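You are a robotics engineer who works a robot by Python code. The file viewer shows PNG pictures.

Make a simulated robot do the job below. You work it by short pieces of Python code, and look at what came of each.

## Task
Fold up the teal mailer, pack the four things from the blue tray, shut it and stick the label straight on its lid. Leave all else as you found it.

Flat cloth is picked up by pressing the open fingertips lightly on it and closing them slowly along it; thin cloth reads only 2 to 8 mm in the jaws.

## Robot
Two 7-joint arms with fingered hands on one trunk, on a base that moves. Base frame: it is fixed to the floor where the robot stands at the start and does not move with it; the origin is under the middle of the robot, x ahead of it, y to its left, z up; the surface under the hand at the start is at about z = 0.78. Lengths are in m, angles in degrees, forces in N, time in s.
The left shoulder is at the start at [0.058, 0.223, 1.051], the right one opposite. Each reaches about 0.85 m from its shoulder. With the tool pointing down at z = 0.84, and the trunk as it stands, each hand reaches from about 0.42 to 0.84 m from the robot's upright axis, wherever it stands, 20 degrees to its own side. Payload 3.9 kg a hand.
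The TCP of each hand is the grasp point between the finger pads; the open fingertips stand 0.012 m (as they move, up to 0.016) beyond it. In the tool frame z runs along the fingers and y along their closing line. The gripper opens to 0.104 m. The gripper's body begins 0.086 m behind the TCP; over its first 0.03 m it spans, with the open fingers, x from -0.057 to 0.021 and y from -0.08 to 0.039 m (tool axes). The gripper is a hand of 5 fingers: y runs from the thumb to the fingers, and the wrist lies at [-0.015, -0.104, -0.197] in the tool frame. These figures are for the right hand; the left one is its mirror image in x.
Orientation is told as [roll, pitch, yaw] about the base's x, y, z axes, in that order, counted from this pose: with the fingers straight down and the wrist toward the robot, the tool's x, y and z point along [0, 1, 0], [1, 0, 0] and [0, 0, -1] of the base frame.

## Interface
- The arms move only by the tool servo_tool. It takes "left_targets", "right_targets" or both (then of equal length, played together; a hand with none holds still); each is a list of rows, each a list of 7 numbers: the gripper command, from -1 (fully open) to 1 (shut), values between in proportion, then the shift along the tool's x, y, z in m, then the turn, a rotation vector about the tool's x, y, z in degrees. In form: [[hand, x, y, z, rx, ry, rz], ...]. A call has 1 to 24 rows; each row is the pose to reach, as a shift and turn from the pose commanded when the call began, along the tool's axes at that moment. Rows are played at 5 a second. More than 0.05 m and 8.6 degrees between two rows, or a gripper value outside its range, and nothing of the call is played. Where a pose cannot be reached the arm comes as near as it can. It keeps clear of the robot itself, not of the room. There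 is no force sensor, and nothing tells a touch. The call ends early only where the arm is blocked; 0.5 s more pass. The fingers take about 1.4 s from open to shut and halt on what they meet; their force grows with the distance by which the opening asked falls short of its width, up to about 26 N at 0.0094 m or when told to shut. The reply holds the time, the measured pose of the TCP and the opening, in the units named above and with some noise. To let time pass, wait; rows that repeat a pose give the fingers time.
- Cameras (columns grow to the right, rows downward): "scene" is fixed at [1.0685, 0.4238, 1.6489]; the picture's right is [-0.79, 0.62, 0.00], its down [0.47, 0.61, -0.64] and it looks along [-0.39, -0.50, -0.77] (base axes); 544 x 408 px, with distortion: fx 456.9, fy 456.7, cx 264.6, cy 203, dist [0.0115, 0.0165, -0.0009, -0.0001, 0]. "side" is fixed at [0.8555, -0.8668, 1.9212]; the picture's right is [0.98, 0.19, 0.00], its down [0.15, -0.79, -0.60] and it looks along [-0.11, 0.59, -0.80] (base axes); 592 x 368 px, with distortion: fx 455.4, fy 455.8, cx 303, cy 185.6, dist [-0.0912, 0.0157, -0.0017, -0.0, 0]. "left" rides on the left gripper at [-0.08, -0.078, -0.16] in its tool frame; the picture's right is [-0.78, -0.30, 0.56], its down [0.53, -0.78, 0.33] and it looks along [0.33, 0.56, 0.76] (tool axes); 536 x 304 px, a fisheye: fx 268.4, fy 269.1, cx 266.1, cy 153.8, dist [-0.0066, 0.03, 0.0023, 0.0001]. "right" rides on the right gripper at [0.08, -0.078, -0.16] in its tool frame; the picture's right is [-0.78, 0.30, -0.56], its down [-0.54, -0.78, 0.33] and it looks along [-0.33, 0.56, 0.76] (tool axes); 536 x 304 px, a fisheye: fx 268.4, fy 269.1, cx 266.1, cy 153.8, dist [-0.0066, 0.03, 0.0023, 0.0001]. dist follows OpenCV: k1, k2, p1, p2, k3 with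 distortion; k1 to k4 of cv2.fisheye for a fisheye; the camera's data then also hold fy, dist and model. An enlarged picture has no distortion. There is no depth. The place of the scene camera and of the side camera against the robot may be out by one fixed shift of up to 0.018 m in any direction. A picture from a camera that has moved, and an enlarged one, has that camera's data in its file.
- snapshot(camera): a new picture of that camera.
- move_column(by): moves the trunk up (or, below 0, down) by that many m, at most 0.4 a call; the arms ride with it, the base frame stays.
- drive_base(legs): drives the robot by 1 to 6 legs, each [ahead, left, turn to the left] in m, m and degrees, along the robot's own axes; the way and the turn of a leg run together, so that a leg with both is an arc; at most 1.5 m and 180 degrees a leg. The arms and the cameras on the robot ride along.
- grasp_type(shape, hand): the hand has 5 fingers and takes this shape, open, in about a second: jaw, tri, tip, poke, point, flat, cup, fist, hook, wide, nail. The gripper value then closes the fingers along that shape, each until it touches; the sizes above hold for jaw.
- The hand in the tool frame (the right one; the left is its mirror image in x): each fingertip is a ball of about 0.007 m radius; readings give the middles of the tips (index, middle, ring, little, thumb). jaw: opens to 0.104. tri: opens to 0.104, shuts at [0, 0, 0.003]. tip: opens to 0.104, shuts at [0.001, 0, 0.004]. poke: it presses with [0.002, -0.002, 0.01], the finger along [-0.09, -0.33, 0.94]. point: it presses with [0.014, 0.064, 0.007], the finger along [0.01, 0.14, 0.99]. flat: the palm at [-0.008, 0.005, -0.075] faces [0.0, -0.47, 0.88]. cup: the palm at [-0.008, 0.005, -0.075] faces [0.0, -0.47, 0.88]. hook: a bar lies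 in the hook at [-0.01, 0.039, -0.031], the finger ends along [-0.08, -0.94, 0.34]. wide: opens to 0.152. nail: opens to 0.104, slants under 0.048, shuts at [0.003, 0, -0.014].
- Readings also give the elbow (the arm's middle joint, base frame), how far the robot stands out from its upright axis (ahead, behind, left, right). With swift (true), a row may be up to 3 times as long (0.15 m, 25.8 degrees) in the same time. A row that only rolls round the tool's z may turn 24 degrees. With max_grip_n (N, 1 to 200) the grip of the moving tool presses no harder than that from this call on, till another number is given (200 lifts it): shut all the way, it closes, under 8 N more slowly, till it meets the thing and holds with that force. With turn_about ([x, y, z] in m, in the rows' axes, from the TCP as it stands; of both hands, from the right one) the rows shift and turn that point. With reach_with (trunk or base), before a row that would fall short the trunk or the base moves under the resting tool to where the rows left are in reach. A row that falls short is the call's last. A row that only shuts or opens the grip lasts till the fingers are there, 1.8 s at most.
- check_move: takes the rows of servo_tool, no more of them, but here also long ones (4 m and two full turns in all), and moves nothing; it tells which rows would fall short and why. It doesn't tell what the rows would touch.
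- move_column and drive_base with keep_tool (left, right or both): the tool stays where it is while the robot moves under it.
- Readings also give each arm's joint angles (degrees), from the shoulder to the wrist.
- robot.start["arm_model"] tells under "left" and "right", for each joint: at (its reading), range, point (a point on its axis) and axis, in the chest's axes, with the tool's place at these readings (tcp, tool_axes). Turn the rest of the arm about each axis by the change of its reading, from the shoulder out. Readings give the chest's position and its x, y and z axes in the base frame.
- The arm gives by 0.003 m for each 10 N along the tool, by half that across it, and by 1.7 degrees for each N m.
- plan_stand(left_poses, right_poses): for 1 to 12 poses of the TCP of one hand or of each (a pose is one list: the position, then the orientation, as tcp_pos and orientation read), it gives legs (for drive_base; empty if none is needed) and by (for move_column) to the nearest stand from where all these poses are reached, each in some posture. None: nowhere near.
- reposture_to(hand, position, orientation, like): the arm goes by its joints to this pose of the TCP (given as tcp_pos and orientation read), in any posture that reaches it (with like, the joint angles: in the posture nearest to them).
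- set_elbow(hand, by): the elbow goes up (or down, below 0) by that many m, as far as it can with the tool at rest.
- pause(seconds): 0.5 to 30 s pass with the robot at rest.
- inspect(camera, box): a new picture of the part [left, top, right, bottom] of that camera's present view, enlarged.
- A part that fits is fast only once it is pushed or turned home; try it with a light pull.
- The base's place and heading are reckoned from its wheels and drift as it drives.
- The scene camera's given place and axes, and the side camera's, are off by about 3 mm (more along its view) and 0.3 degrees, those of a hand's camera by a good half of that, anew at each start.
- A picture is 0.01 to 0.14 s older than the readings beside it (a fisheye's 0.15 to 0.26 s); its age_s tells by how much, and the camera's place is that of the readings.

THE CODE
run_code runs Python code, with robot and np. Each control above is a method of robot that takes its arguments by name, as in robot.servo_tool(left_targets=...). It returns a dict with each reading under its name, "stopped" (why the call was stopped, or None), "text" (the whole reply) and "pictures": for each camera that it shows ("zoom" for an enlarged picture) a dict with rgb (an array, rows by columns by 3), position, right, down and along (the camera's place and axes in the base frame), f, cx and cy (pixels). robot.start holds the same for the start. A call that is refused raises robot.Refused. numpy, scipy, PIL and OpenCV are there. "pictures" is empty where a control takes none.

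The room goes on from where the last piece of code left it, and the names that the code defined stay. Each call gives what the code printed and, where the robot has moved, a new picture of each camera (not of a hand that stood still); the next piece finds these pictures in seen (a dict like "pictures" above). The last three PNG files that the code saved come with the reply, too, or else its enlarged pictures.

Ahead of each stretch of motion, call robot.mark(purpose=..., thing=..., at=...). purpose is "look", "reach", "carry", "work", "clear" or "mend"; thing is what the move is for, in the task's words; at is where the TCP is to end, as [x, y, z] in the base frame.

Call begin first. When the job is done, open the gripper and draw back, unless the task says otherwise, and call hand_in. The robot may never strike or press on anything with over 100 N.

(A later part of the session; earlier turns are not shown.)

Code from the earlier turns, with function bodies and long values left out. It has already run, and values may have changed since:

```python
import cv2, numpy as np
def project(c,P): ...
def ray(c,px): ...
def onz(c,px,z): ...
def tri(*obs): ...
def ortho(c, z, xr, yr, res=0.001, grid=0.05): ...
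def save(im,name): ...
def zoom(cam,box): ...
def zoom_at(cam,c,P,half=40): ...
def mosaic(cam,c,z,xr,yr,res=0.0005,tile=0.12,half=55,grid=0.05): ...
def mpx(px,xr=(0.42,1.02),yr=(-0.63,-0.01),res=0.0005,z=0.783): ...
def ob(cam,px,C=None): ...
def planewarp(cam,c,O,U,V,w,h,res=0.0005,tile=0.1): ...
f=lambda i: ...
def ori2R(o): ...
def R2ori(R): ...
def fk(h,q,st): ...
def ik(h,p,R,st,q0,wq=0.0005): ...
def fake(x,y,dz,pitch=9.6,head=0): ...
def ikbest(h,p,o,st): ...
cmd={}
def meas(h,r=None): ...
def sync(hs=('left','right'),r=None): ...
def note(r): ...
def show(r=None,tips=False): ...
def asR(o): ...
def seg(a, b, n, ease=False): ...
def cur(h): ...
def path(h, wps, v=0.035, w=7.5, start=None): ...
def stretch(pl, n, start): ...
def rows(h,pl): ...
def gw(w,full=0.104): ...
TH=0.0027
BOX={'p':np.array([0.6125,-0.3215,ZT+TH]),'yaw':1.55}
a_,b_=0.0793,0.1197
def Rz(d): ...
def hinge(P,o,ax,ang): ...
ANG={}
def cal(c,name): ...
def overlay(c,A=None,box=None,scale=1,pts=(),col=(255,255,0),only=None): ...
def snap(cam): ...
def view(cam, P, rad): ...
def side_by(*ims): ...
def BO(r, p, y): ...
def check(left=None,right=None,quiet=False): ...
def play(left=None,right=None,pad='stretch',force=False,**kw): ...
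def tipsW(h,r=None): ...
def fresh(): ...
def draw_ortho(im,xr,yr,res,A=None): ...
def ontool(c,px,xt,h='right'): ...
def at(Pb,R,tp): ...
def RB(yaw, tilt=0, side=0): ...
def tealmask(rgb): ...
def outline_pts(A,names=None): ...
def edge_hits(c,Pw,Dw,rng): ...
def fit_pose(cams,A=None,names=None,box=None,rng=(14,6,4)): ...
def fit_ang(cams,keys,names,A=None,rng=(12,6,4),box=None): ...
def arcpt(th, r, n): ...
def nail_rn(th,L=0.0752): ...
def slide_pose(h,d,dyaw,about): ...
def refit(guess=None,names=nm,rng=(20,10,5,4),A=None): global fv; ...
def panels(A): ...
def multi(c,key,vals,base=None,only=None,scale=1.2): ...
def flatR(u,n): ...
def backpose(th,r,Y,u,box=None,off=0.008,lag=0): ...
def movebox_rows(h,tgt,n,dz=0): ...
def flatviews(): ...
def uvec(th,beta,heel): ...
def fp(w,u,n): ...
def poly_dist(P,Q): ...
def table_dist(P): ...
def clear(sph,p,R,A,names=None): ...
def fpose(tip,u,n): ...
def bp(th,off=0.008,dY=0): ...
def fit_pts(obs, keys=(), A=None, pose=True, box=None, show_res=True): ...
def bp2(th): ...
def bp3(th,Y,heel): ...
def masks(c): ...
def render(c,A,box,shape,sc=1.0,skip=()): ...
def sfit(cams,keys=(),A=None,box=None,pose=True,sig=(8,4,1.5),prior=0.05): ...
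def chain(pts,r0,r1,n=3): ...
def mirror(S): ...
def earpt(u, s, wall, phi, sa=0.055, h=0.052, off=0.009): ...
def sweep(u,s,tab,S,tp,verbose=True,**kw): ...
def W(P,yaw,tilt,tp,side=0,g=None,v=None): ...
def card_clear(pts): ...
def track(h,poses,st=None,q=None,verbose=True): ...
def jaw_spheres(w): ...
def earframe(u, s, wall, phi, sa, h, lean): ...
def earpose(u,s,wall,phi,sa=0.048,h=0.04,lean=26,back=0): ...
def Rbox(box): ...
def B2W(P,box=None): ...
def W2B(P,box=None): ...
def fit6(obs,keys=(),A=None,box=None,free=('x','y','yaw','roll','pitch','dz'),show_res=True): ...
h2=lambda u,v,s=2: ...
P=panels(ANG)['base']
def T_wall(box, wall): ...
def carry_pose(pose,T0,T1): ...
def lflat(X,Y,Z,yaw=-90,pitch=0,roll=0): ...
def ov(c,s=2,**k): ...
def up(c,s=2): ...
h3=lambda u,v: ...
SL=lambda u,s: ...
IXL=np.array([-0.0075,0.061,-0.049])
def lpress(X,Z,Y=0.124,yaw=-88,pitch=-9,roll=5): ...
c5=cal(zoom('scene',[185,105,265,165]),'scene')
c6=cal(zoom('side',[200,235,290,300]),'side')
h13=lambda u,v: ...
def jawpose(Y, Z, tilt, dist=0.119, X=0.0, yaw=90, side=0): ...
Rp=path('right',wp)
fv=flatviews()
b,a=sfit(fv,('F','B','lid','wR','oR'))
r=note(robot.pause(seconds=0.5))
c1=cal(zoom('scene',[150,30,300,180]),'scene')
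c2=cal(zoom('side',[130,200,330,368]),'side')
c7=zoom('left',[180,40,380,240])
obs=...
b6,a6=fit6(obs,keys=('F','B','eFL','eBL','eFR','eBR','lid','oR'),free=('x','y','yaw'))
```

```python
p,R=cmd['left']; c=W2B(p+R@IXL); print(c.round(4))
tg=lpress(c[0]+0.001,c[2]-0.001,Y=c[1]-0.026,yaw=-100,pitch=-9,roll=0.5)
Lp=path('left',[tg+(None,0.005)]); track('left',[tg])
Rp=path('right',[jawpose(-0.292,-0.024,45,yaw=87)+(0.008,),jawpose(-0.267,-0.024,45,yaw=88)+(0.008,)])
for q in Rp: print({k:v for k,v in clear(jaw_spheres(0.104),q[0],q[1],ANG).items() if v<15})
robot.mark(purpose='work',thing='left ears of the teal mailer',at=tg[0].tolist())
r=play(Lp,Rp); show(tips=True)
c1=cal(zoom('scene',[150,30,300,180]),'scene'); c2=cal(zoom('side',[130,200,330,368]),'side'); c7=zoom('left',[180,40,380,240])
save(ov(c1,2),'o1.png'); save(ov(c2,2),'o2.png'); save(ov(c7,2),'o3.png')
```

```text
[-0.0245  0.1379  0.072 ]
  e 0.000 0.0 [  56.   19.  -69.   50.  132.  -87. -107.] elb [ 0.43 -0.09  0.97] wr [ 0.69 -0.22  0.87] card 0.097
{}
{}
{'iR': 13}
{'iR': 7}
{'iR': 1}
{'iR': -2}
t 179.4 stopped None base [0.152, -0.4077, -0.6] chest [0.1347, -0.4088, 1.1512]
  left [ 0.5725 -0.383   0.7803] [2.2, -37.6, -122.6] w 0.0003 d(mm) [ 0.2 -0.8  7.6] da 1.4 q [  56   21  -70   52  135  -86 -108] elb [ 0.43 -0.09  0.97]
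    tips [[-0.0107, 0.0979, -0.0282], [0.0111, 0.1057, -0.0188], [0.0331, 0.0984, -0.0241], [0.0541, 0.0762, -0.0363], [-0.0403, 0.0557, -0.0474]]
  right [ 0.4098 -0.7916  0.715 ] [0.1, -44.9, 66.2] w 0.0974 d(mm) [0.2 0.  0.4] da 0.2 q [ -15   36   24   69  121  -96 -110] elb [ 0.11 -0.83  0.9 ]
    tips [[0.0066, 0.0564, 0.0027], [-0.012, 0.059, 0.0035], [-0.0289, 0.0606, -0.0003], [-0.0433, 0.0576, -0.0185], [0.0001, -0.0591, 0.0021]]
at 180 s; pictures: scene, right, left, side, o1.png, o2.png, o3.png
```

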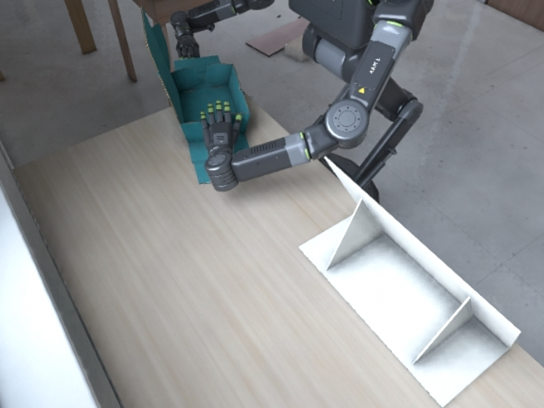

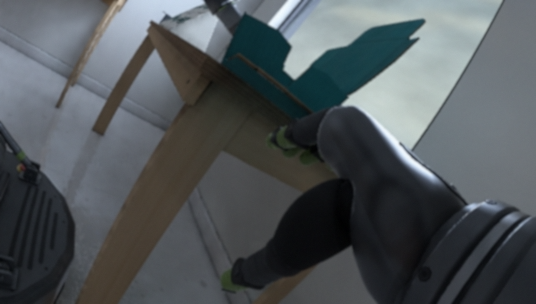

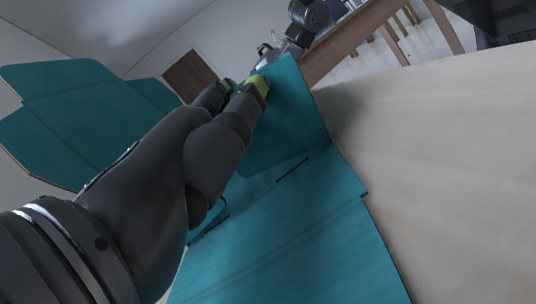

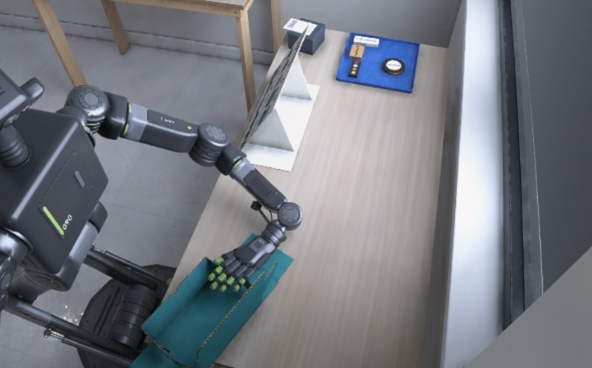

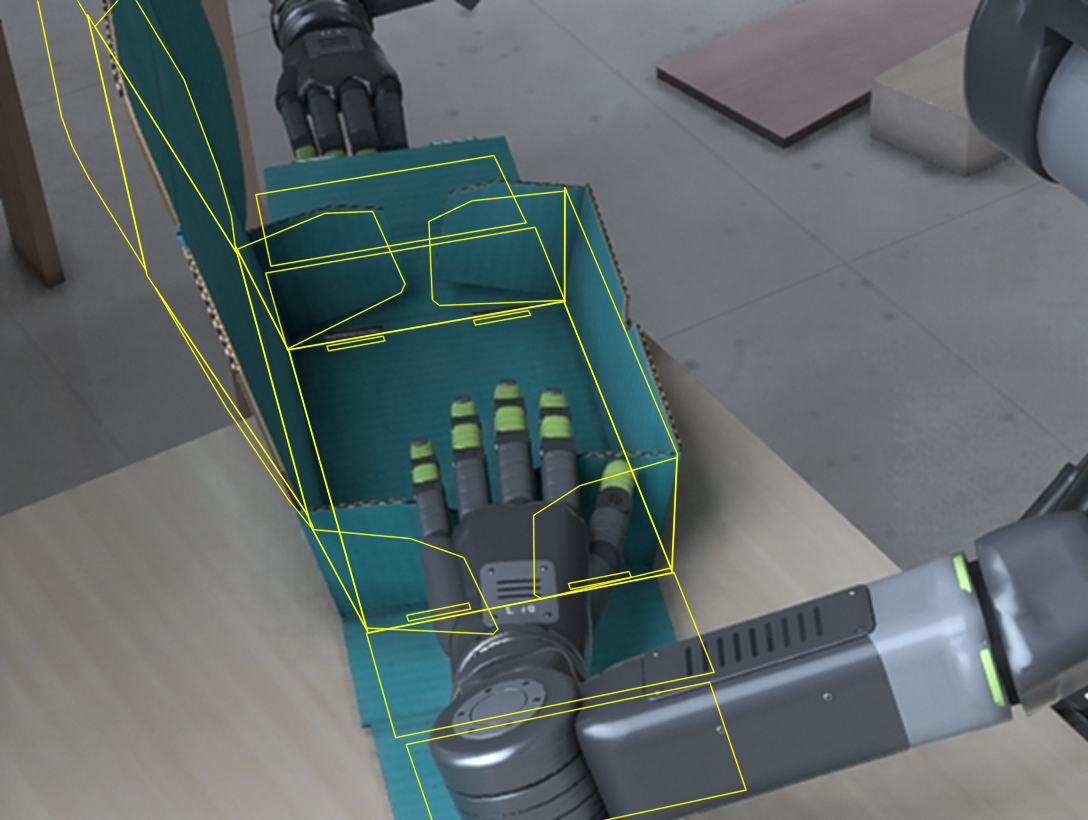

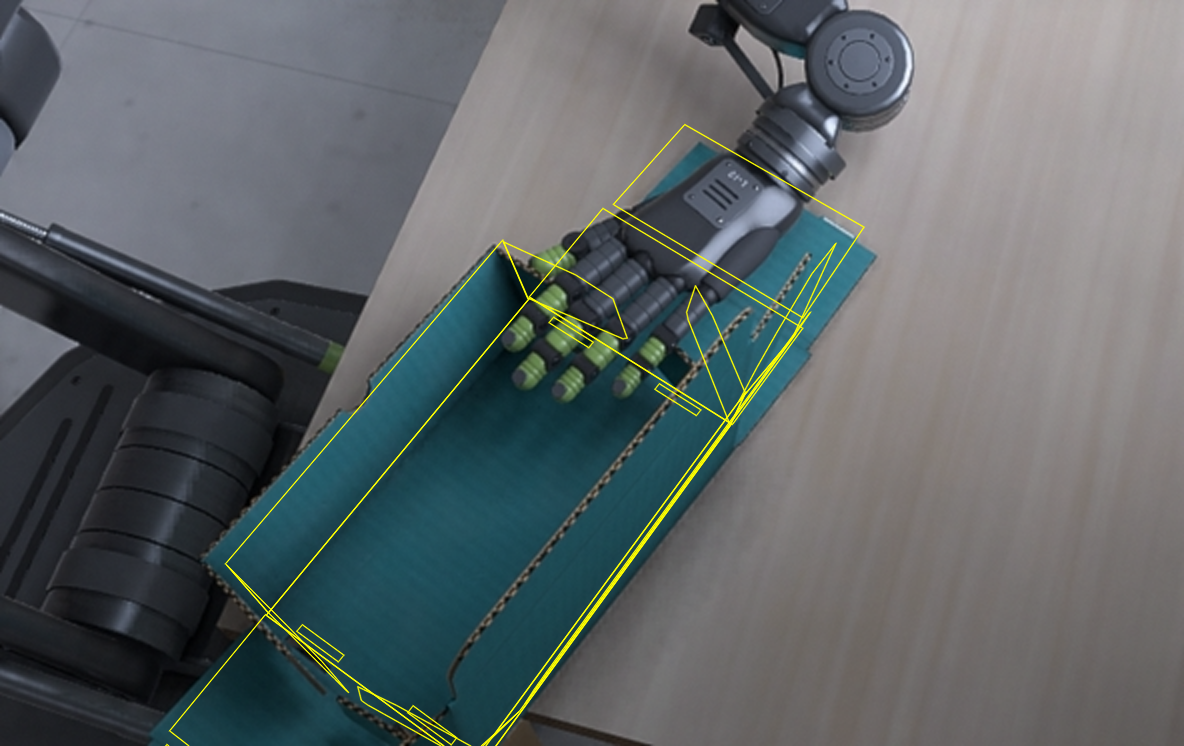

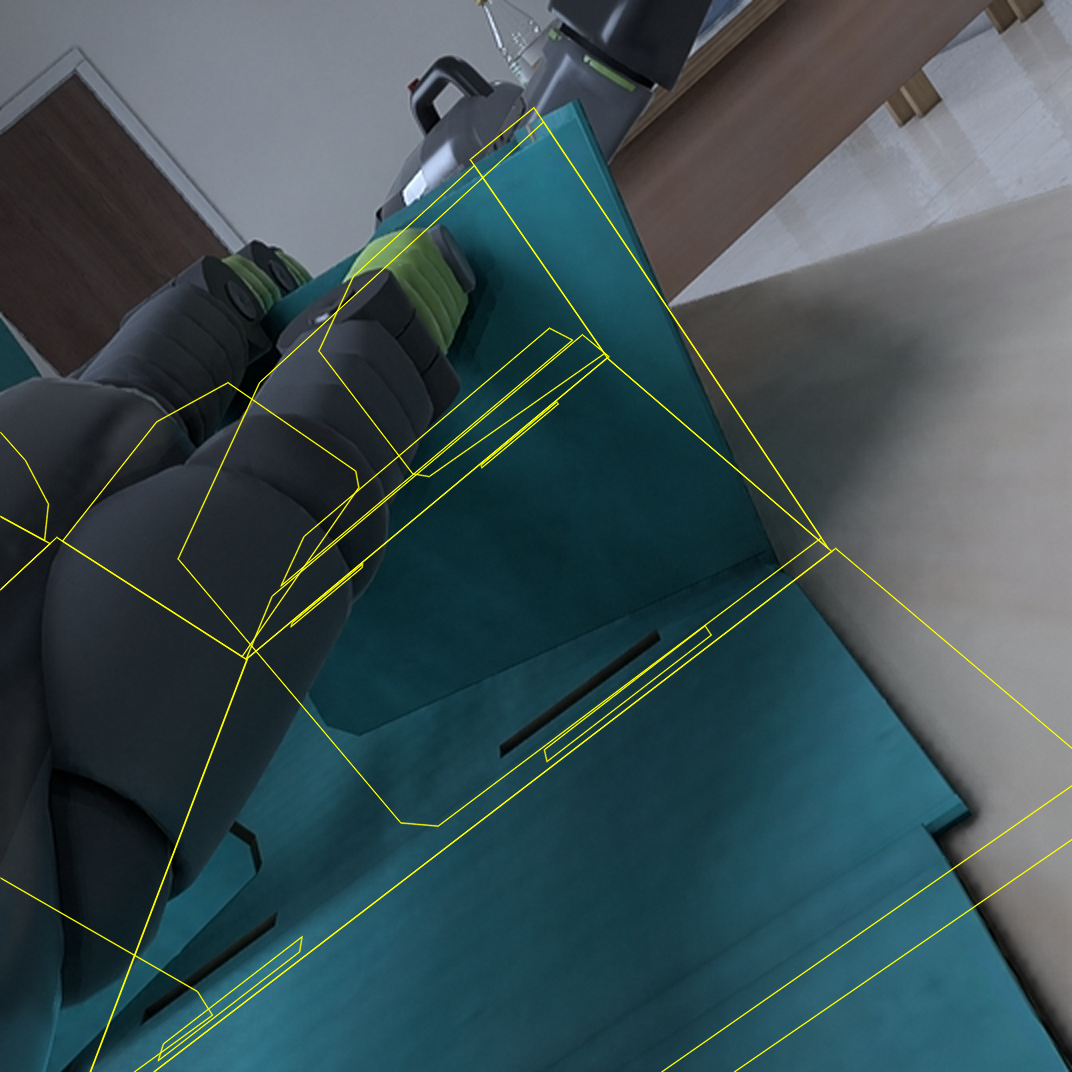

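```python
obs=[(c1,'F',1,h2(589,185)),(c1,'F',2,h2(680,452)),(c1,'B',1,h2(245,235)),(c1,'B',2,h2(306,512)),(c1,'oL',3,h2(343,620)),(c1,'oL',2,h2(361,726)),(c1,None,SL(-1,-1),h2(500,311)),(c1,None,SL(1,-1),h2(353,333)),(c1,'iR',1,h2(505,137)),(c1,'iR',2,h2(264,168)),(c1,'eBR',3,h2(380,208)),(c1,'eFR',3,h2(448,194)),(c1,'eFR',2,h2(441,277)),
(c2,'F',1,h2(205,556)),(c2,'F',2,h2(497,245)),(c2,'iL',2,h2(876,256)),(c2,'iL',1,h2(699,143)),(c2,'oL',2,h2(811,352)),(c2,'wL',4,h2(809,255)),(c2,'eBR',3,h2(338,698)),(c2,'eFR',3,h2(305,672)),(c2,'lid',1,h2(457,700)),
(c7,'eFL',1,h2(361,735)),(c7,'eFL',2,h2(326,726)),(c7,None,SL(-1,1),h2(580,693)),(c7,None,SL(1,1),h2(210,968)),(c7,'eBL',1,h2(258,873)),(c7,'eBL',2,h2(260,855)),(c7,'oL',1,h2(968,812))]
b6,a6=fit6(obs,keys=('F','B','eFL','eBL','eFR','eBR','lid','oR'),free=('x','y','yaw'))
BOX.update(b6); ANG.update(a6)
print(W2B(tipsW('left')).round(4),W2B(tipsW('right')).round(4)); print(*[panels(ANG)[k].round(4) for k in ('eFL','eBL','eFR','eBR','wR')],sep='\n')
```

```text
{'p': array([ 0.5367, -0.5157,  0.7802]), 'yaw': np.float64(-24.2283), 'roll': np.float64(0.0), 'pitch': np.float64(0.0), 'dz': np.float64(0.0)} {'F': 77.5, 'B': 79.9, 'eFL': 97.1, 'eBL': 82.0, 'eFR': 84.0, 'eBR': 81.4, 'lid': -1.7, 'oR': 2.7} 
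 res mm [[-1.8, -1.4], [-0.5, -0.7], [-0.8, -3.3], [-4.2, -1.2], [0.3, 0.6], [1.8, -0.0], [0.8, -0.2], [1.0, -0.4], [-0.3, -0.6], [0.4, 0.5], [1.2, -1.2], [-1.2, 1.3], [-3.5, -0.9], [-0.2, 0.6], [-0.5, -0.8], [-0.7, -2.7], [0.5, -1.7], [-1.6, 0.1], [0.2, -2.6], [-0.4, -0.5], [-6.7, -12.3], [-0.2, 1.3], [0.2, 0.3], [0.7, 0.1], [-0.8, 3.5], [-2.0, 5.1], [1.0, 1.1], [-0.2, -0.7], [-1.2, 1.8]]
[[-0.0423  0.0775  0.0845]
 [-0.022   0.063   0.0825]
 [ 0.0009  0.0692  0.0829]
 [ 0.0249  0.0915  0.0797]
 [-0.0658  0.1258  0.0731]] [[-0.0094 -0.2619 -0.0246]
 [ 0.0092 -0.2593 -0.0233]
 [ 0.0261 -0.2607 -0.0195]
 [ 0.0406 -0.2755 -0.0088]
 [-0.0023 -0.344  -0.1057]]
[[-0.0797  0.118   0.0047]
 [-0.011   0.1092  0.0199]
 [-0.008   0.1087  0.0247]
 [-0.019   0.1087  0.0745]
 [-0.0449  0.1117  0.081 ]
 [-0.0951  0.118   0.074 ]]
[[0.0796 0.118  0.0047]
 [0.0104 0.1279 0.0169]
 [0.0072 0.1285 0.0216]
 [0.0161 0.1285 0.0718]
 [0.0416 0.1251 0.0795]
 [0.092  0.118  0.0746]]
[[-0.0797 -0.118   0.0047]
 [-0.0108 -0.1254  0.02  ]
 [-0.0078 -0.1258  0.0247]
 [-0.0189 -0.1258  0.0745]
 [-0.0448 -0.1233  0.0811]
 [-0.0951 -0.118   0.074 ]]
[[ 0.0796 -0.118   0.0047]
 [ 0.0105 -0.1286  0.0169]
 [ 0.0073 -0.1292  0.0216]
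 [ 0.0162 -0.1292  0.0718]
 [ 0.0417 -0.1256  0.0794]
 [ 0.092  -0.118   0.0746]]
[[ 0.0928 -0.11    0.0787]
 [ 0.0899 -0.1305  0.0865]
 [ 0.0894 -0.1481  0.1029]
 [ 0.092  -0.1745  0.1442]
 [ 0.1039 -0.1745  0.201 ]
 [ 0.1226 -0.11    0.2216]]
at 180 s; pictures: none, as the robot has not moved
```

```python
def rollpt(th,r,s=-1,off=0.0097):
    t=np.radians(th); y=b_+r*np.cos(t)+off*np.sin(t); z=TH+r*np.sin(t)-off*np.cos(t); return s*y,z
def foldpt(t2,r2,s=-1,off=0.011):
    t=np.radians(t2); y=0.1167-r2*np.sin(t)+off*np.cos(t); z=0.079+r2*np.cos(t)+off*np.sin(t); return s*y,z
pts=[rollpt(0,0.146),rollpt(12,0.143),rollpt(30,0.137),rollpt(50,0.131),rollpt(70,0.127),rollpt(88,0.127),foldpt(30,0.052),foldpt(55,0.051)]
Rp=path('right',[jawpose(Y,Z,45,X=0.004,yaw=89)+(0.016,) for Y,Z in pts]); print(np.round(pts,3).tolist(),len(Rp))
robot.mark(purpose='work',thing='right side wall of the teal mailer',at=Rp[-1][0].tolist())
r=play(right=Rp); show()
ANG.update({'oR':90,'iR':55,'eFR':90,'eBR':90})
c1=cal(zoom('scene',[150,30,300,180]),'scene'); c2=cal(zoom('side',[110,200,330,368]),'side'); c4=snap('right')
save(ov(c1,2),'o1.png'); save(ov(c2,2),'o2.png'); save(ov(c4,2),'o3.png')
```

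```text
[[-0.266, -0.007], [-0.262, 0.023], [-0.243, 0.063], [-0.211, 0.097], [-0.172, 0.119], [-0.134, 0.129], [-0.1, 0.13], [-0.081, 0.117]] 21
t 184.4 stopped None base [0.152, -0.4077, -0.6] chest [0.1351, -0.4089, 1.1508]
  left [ 0.5719 -0.3835  0.7799] [1.5, -37.5, -122.3] w 0.0959 d(mm) [-0.4 -1.3  7.2] da 0.9 q [  57   21  -70   52  134  -86 -107] elb [ 0.43 -0.09  0.97]
  right [ 0.478  -0.6284  0.8567] [0.1, -45.3, 65.0] w 0.0974 d(mm) [-0.1 -1.3  0.8] da 0.4 q [-17  34  17 114 115 -67 -76] elb [ 0.1  -0.82  0.89]
at 184 s; pictures: scene, right, left, side, o1.png, o2.png, o3.png
```

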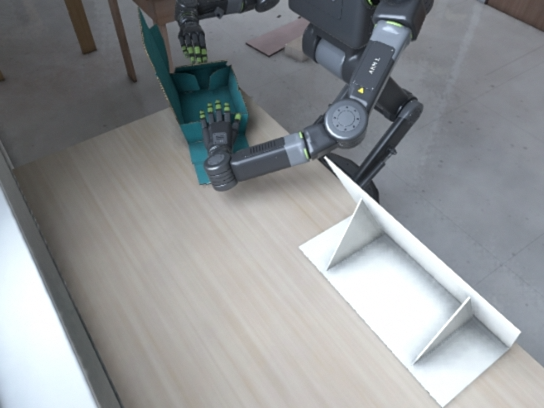

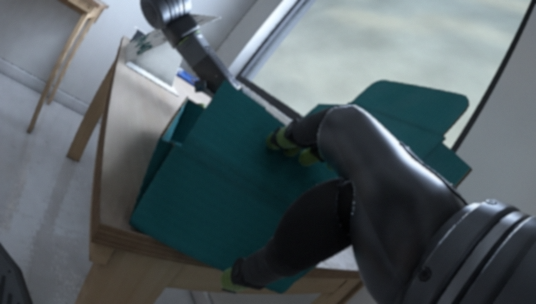

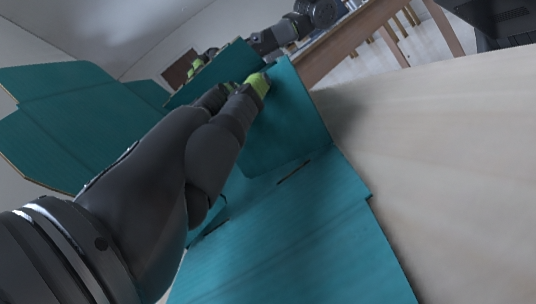

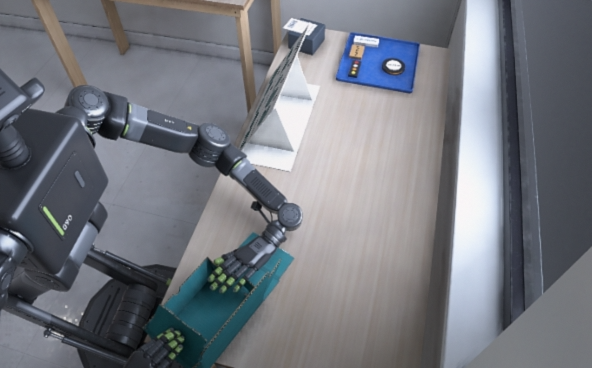

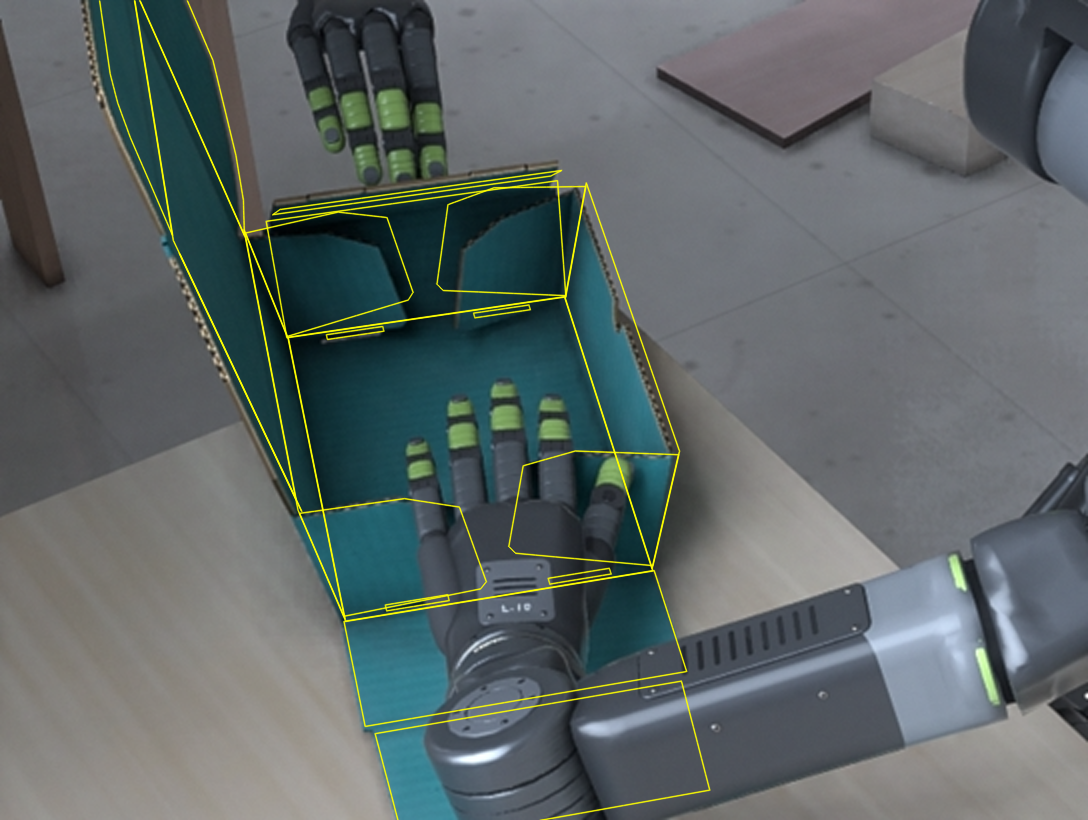

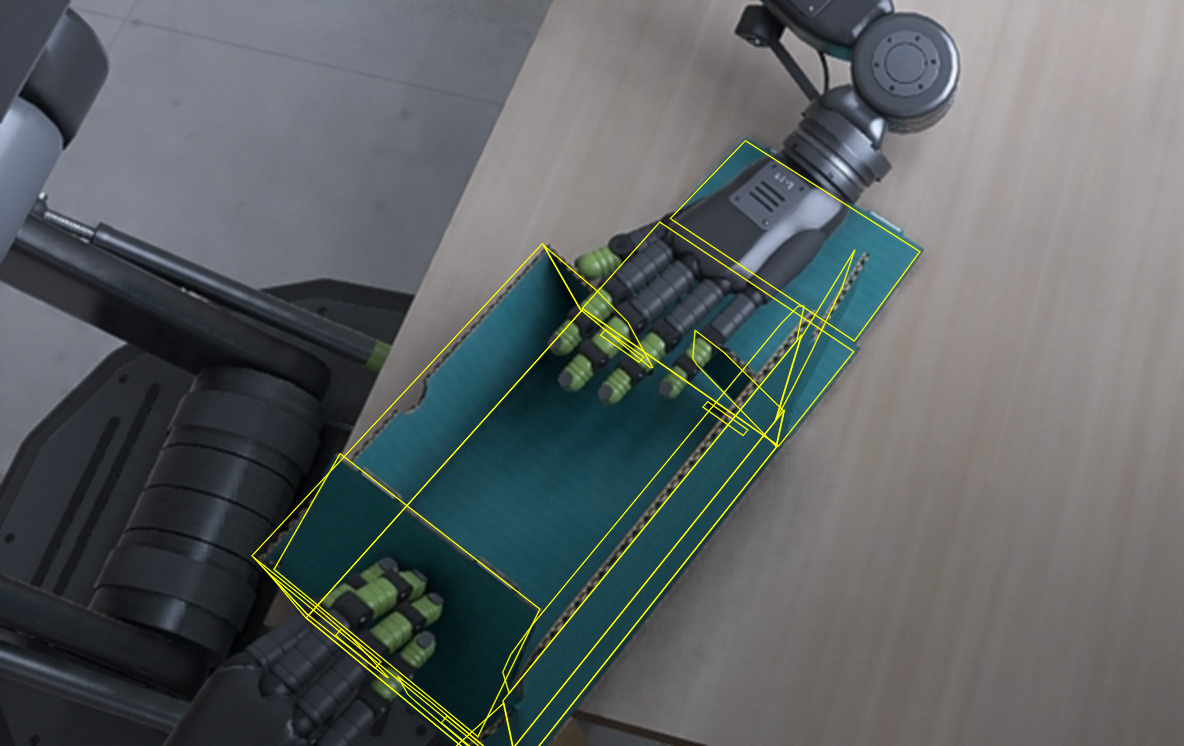

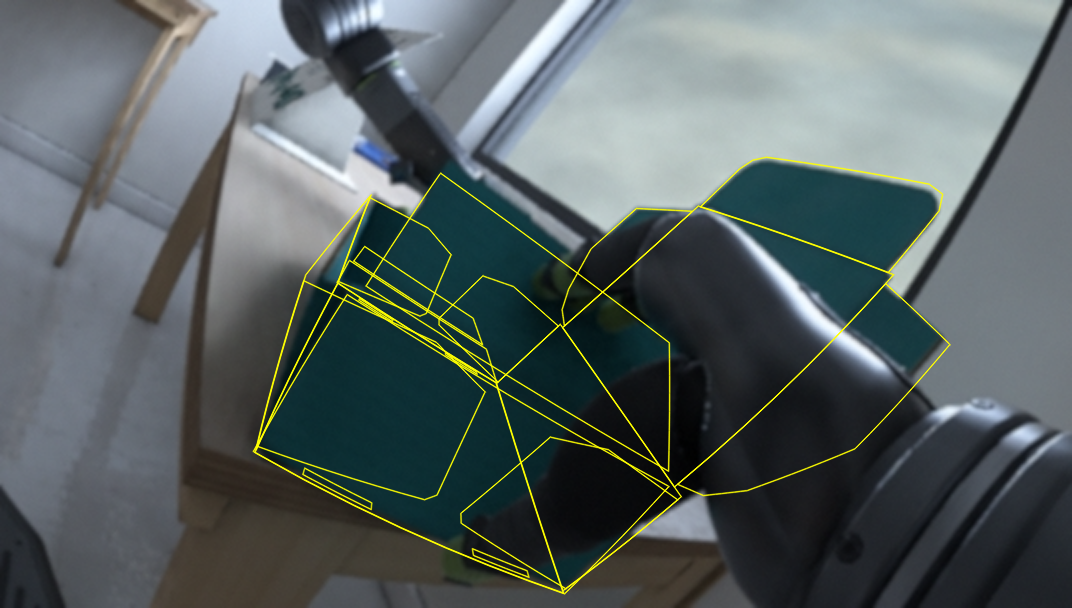

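```python
obs=[(c1,'eFR',3,h2(462,250)),(c1,'eFR',2,h2(457,318)),(c1,'eFR',4,h2(497,221)),(c1,'eBR',3,h2(379,247)),(c1,'eBR',4,h2(330,234)),(c1,'eBR',2,h2(404,320)),(c1,'iR',1,h2(557,166)),(c1,'iR',2,h2(273,206)),(c1,'F',1,h2(577,188)),(c1,'F',2,h2(672,455)),(c1,'B',2,h2(298,512)),(c1,'oL',3,h2(342,620)),(c1,'oL',2,h2(361,729)),(c1,None,SL(1,-1),h2(352,337)),
(c2,'iR',1,h2(342,456)),(c2,'iR',2,h2(539,612)),(c2,'F',1,h2(254,560)),(c2,'F',2,h2(546,247)),(c2,'iL',2,h2(922,253)),(c2,'wL',4,h2(866,255)),
(c4,'iR',1,h2(449,164)),(c4,'oR',1,h2(348,287)),(c4,'oR',0,h2(257,450)),(c4,'oR',3,h2(562,590))]
b6,a6=fit6(obs,keys=('F','B','eFR','eBR','lid','oR','iR'),free=('x','y','yaw'))
BOX.update(b6); ANG.update(a6)
print(W2B(tipsW('right')).round(4)); print(*[panels(ANG)[k].round(4) for k in ('eFR','eBR','iR','oR')],sep='\n')
```

```text
{'p': array([ 0.5385, -0.5155,  0.7802]), 'yaw': np.float64(-24.1195), 'roll': np.float64(0.0), 'pitch': np.float64(0.0), 'dz': np.float64(0.0)} {'F': 80.2, 'B': 78.8, 'eFR': 116.0, 'eBR': 110.4, 'lid': -2.5, 'oR': 90.2, 'iR': 52.3} 
 res mm [[0.5, -2.4], [-0.8, 4.1], [2.1, -3.0], [0.3, 0.1], [0.3, -0.6], [2.2, 0.9], [0.2, -0.6], [1.3, -1.0], [-0.2, -2.6], [-1.1, -1.5], [-2.9, 0.2], [-0.4, 1.5], [0.8, -0.5], [-0.1, -1.9], [-1.6, -1.0], [0.6, -1.2], [3.0, -0.6], [1.6, -0.9], [-0.2, -1.5], [-0.1, 0.2], [-1.0, 2.7], [1.2, 3.1], [0.1, 0.9], [2.2, 1.3]]
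[[-0.015  -0.0861  0.1174]
 [ 0.0026 -0.0823  0.1192]
 [ 0.0205 -0.0858  0.1224]
 [ 0.0347 -0.101   0.1331]
 [-0.0098 -0.1679  0.0357]]
[[-0.0796 -0.118   0.0047]
 [-0.0168 -0.0868  0.0156]
 [-0.0139 -0.0851  0.0201]
 [-0.0226 -0.0851  0.0704]
 [-0.0459 -0.0956  0.0785]
 [-0.0918 -0.118   0.0746]]
[[ 0.0797 -0.118   0.0047]
 [ 0.0144 -0.0932  0.0176]
 [ 0.0115 -0.0918  0.0222]
 [ 0.0214 -0.0918  0.0723]
 [ 0.0458 -0.1002  0.0797]
 [ 0.0935 -0.118   0.0743]]
[[-0.076  -0.1168  0.0843]
 [-0.073  -0.0573  0.1299]
 [ 0.073  -0.0573  0.1299]
 [ 0.076  -0.1168  0.0843]]
[[-0.08   -0.1197  0.0027]
 [-0.08   -0.1194  0.0789]
 [ 0.08   -0.1194  0.0789]
 [ 0.08   -0.1197  0.0027]]
at 184 s; pictures: none, as the robot has not moved
```

```python
Rp=path('right',[jawpose(-0.081,0.104,42,0.112,X=0.004,yaw=89)+(0.007,),jawpose(-0.087,0.093,38,0.10,X=0.004,yaw=89)+(0.007,)])
print(len(Rp))
robot.mark(purpose='work',thing='right inner wall of the teal mailer',at=Rp[-1][0].tolist())
r=play(right=Rp); show()
ANG.update({'oR':86,'iR':92,'eFR':95,'eBR':95})
c1=cal(zoom('scene',[170,40,270,130]),'scene'); c2=cal(zoom('side',[120,280,260,368]),'side'); c4=snap('right')
def gam(im,g=0.6): return np.clip(255*(np.asarray(im,float)/255)**g,0,255).astype(np.uint8)
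save(side_by(gam(up(c1,1.4)),ov(c1,1.4)),'o1.png'); save(ov(c2,2),'o2.png'); save(ov(c4,2),'o3.png')
```

```text
3
t 185.7 stopped None base [0.152, -0.4076, -0.6] chest [0.1346, -0.4071, 1.1514]
  left [ 0.5714 -0.3823  0.7816] [2.9, -37.5, -123.2] w 0.0959 d(mm) [-0.9 -0.1  8.9] da 1.9 q [  56   21  -70   53  134  -86 -108] elb [ 0.43 -0.08  0.97]
  right [ 0.4795 -0.6279  0.8471] [0.0, -38.6, 64.9] w 0.0903 d(mm) [0.5 1.5 3.9] da 0.6 q [-16  37  14 116 109 -64 -72] elb [ 0.1  -0.83  0.9 ]
at 186 s; pictures: scene, right, side, o1.png, o2.png, o3.png
```

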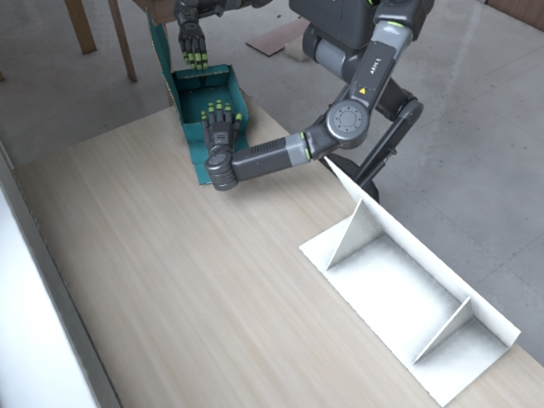

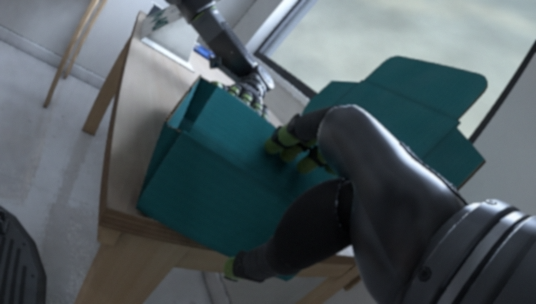

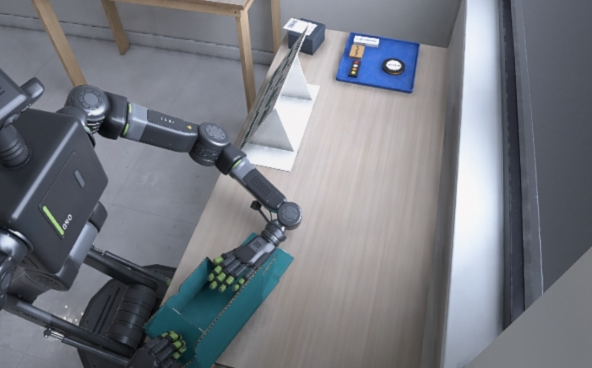

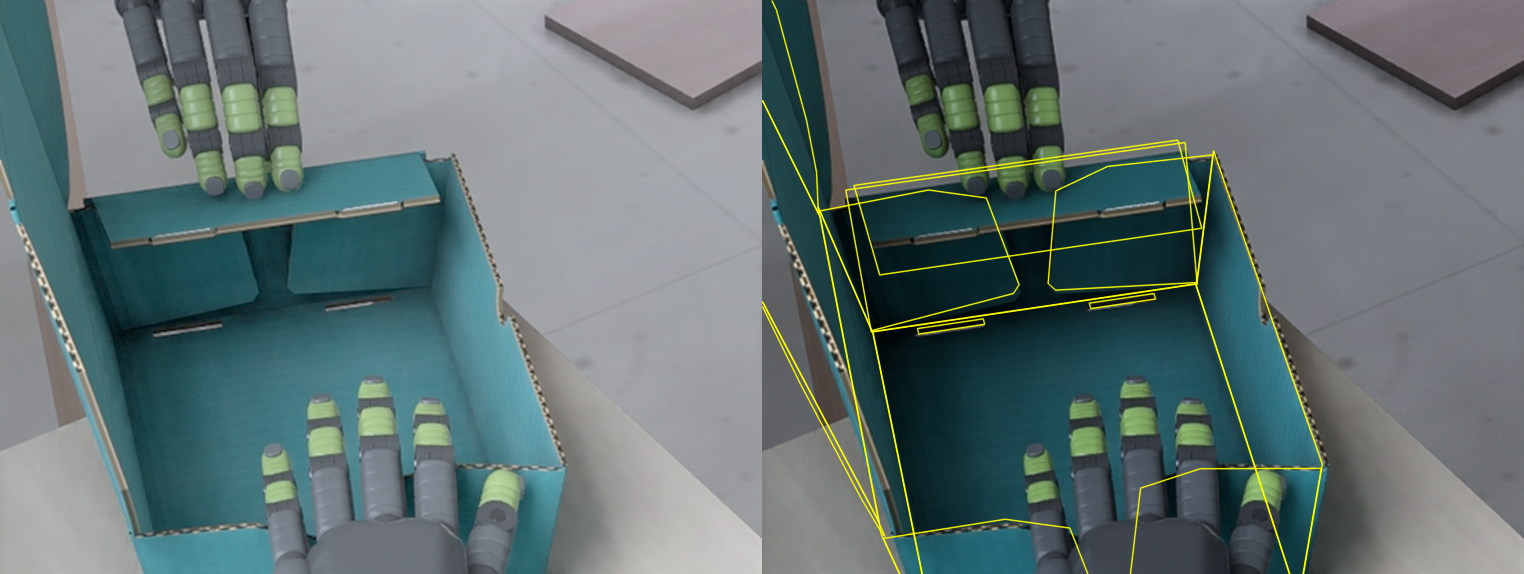

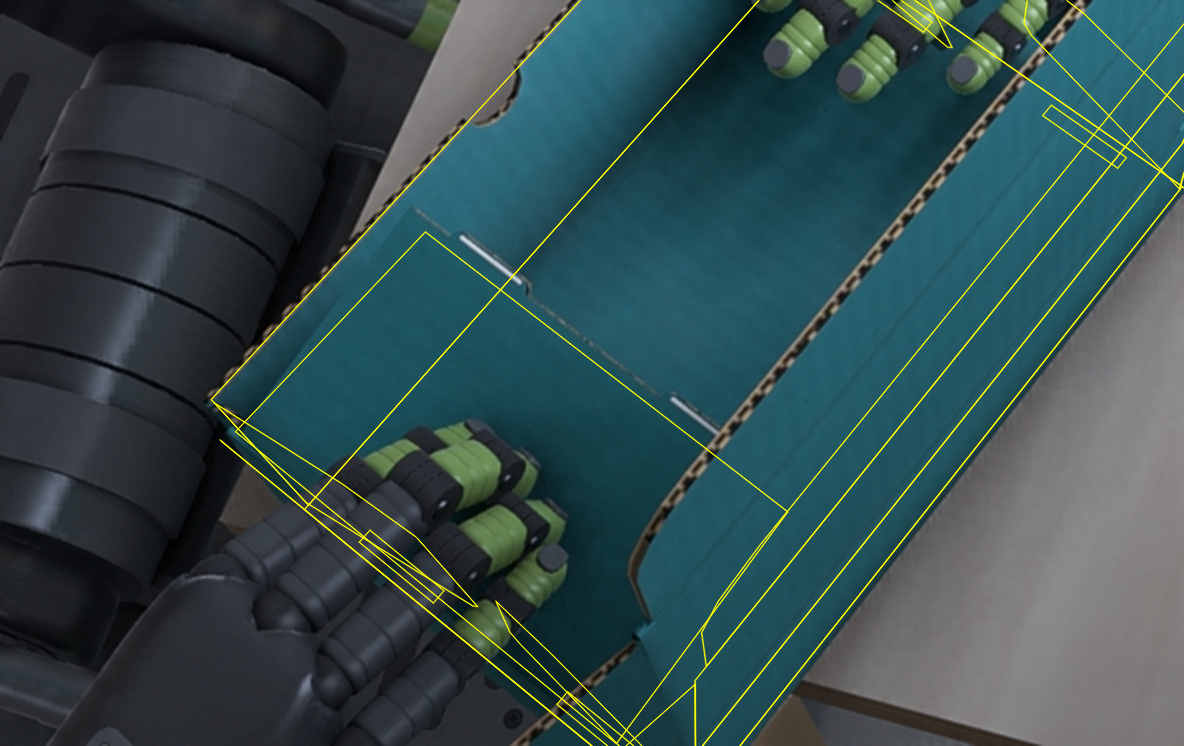

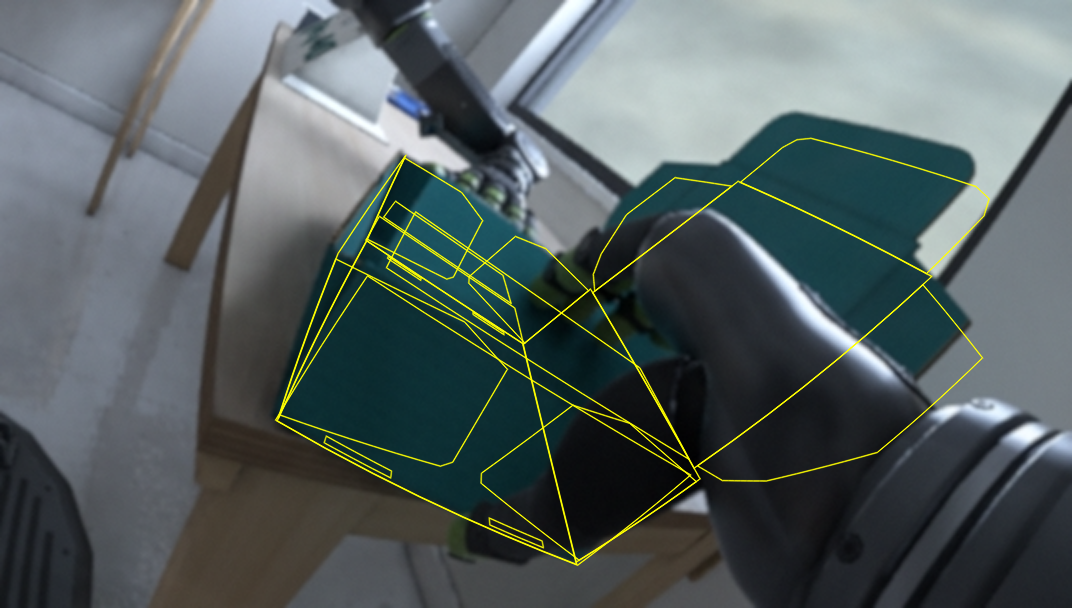

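```python
def jaw2(F,T,X=0.004,yaw=90):
    d=np.array(F)-np.array(T); return jawpose(F[0],F[1],np.degrees(np.arctan2(d[1],d[0])),float(np.hypot(*d)),X=X,yaw=yaw)
wp=[jaw2((-0.081,0.083),(-0.148,0.038)),jaw2((-0.080,0.070),(-0.134,0.042)),jaw2((-0.082,0.058),(-0.132,0.041)),jaw2((-0.087,0.047),(-0.131,0.039))]
print([round(w[2],2) for w in wp])
Rp=path('right',[w+(0.006,) for w in wp],w=4); print(len(Rp))
robot.mark(purpose='work',thing='right inner wall of the teal mailer',at=Rp[-1][0].tolist())
r=play(right=Rp); show(); print(W2B(tipsW('right')).round(4))
ANG.update({'oR':90,'iR':150,'eFR':90,'eBR':90,'B':85,'F':83})
c1=cal(zoom('scene',[170,40,270,130]),'scene'); c2=cal(zoom('side',[120,280,260,368]),'side'); c4=snap('right')
save(side_by(gam(up(c1,1.4)),ov(c1,1.4)),'o1.png'); save(ov(c2,2),'o2.png'); save(gam(up(c4,2)),'o3.png')
```

```text
[-0.26, 0.12, 0.27, 0.43]
11
t 188.4 stopped None base [0.1521, -0.4076, -0.6] chest [0.1357, -0.4076, 1.1521]
  left [ 0.5727 -0.3838  0.7818] [1.7, -37.5, -122.4] w 0.0959 d(mm) [ 0.4 -1.6  9.1] da 1.0 q [  57   21  -70   52  134  -86 -107] elb [ 0.43 -0.09  0.97]
  right [ 0.4892 -0.6116  0.8295] [0.1, -10.9, 65.7] w 0.0451 d(mm) [1.7 0.7 5. ] da 0.6 q [  0  50  -6 125  80 -65 -38] elb [ 0.18 -0.88  0.94]
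[[-0.0109 -0.0773  0.0537]
 [ 0.0055 -0.075   0.0542]
 [ 0.0217 -0.0785  0.0575]
 [ 0.0359 -0.0817  0.0687]
 [-0.0056 -0.1314  0.046 ]]
at 189 s; pictures: scene, right, side, o1.png, o2.png, o3.png
```

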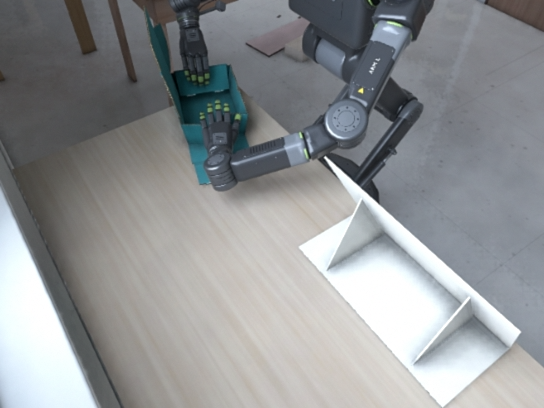

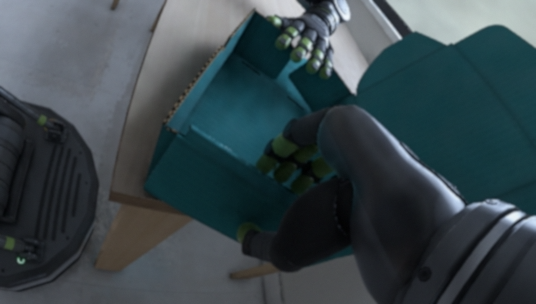

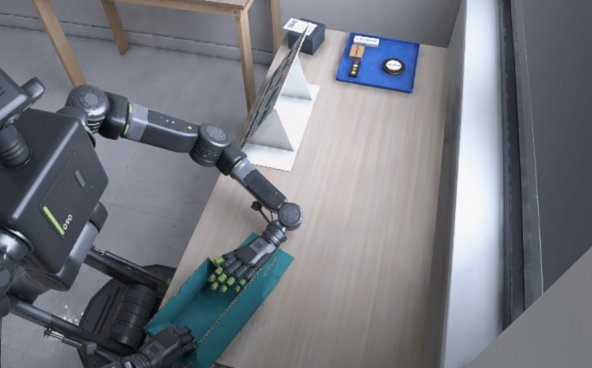

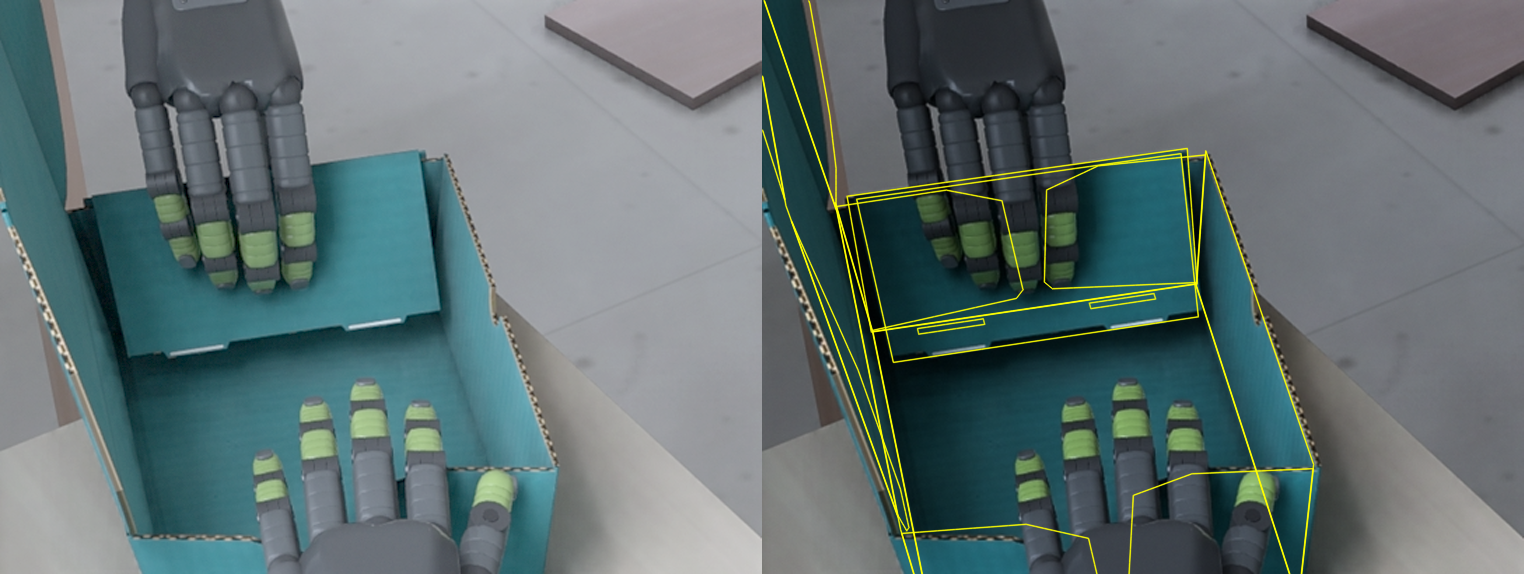

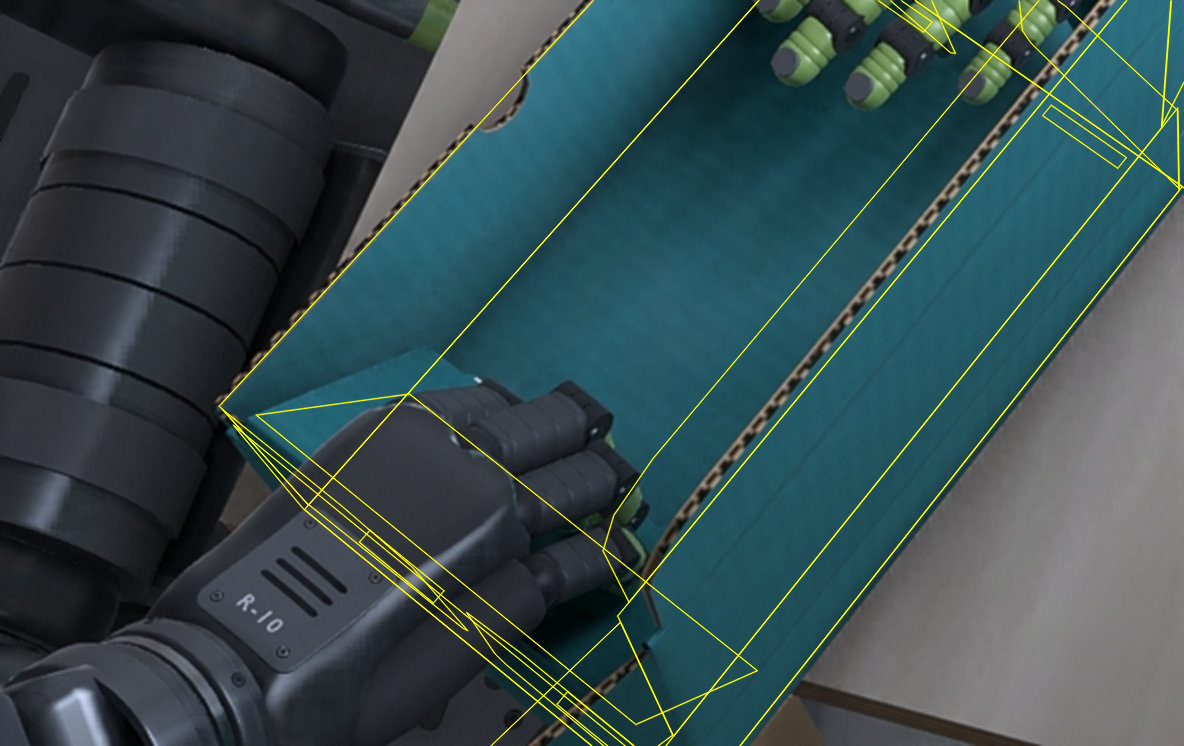

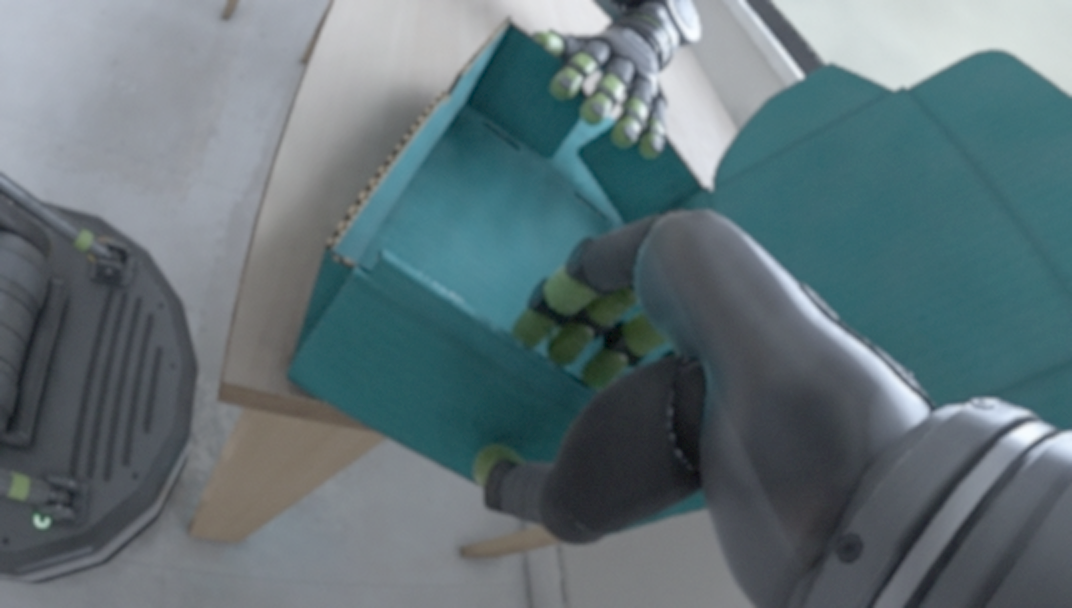

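```python
w1=jaw2((-0.094,0.039),(-0.1305,0.036)); w2=jaw2((-0.104,0.034),(-0.1305,0.034))
wp=[w1[:2]+(0.68,0.003),w2[:2]+(1.0,0.003),w2[:2]+(1.0,)]
Rp=path('right',wp,w=3); print(len(Rp))
robot.mark(purpose='work',thing='right inner wall of the teal mailer',at=Rp[-1][0].tolist())
r=play(right=Rp); show(); print(W2B(tipsW('right')).round(4)); print(r['text'][:100])
ANG.update({'oR':90,'iR':178})
c1=cal(zoom('scene',[170,40,270,130]),'scene'); c2=cal(zoom('side',[120,280,260,368]),'side'); c4=snap('right')
save(side_by(gam(up(c1,1.4)),ov(c1,1.4)),'o1.png'); save(ov(c2,2),'o2.png'); save(gam(up(c4,2)),'o3.png')
```

```text
6
t 190.4 stopped None base [0.1521, -0.4076, -0.6] chest [0.1356, -0.4057, 1.1517]
  left [ 0.5727 -0.3818  0.78  ] [1.2, -37.5, -122.0] w 0.0001 d(mm) [0.4 0.4 7.3] da 0.7 q [  57   21  -70   52  134  -86 -107] elb [ 0.44 -0.09  0.97]
  right [ 0.4873 -0.6139  0.8279] [-0.5, -2.1, 65.8] w 0.0469 d(mm) [ 2.9  5.3 12.4] da 2.2 q [  8  51 -13 126  73 -72 -30] elb [ 0.21 -0.88  0.95]
[[-0.0122 -0.0774  0.0475]
 [ 0.0045 -0.0761  0.049 ]
 [ 0.0217 -0.0799  0.052 ]
 [ 0.0349 -0.0823  0.0633]
 [-0.0063 -0.1349  0.0481]]
time: 190.4
left_tcp_pos: [0.5727, -0.3818, 0.78]
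left_orientation: [1.2, -37.5, -122.0]
left_width:
at 190 s; pictures: scene, right, left, side, o1.png, o2.png, o3.png
```

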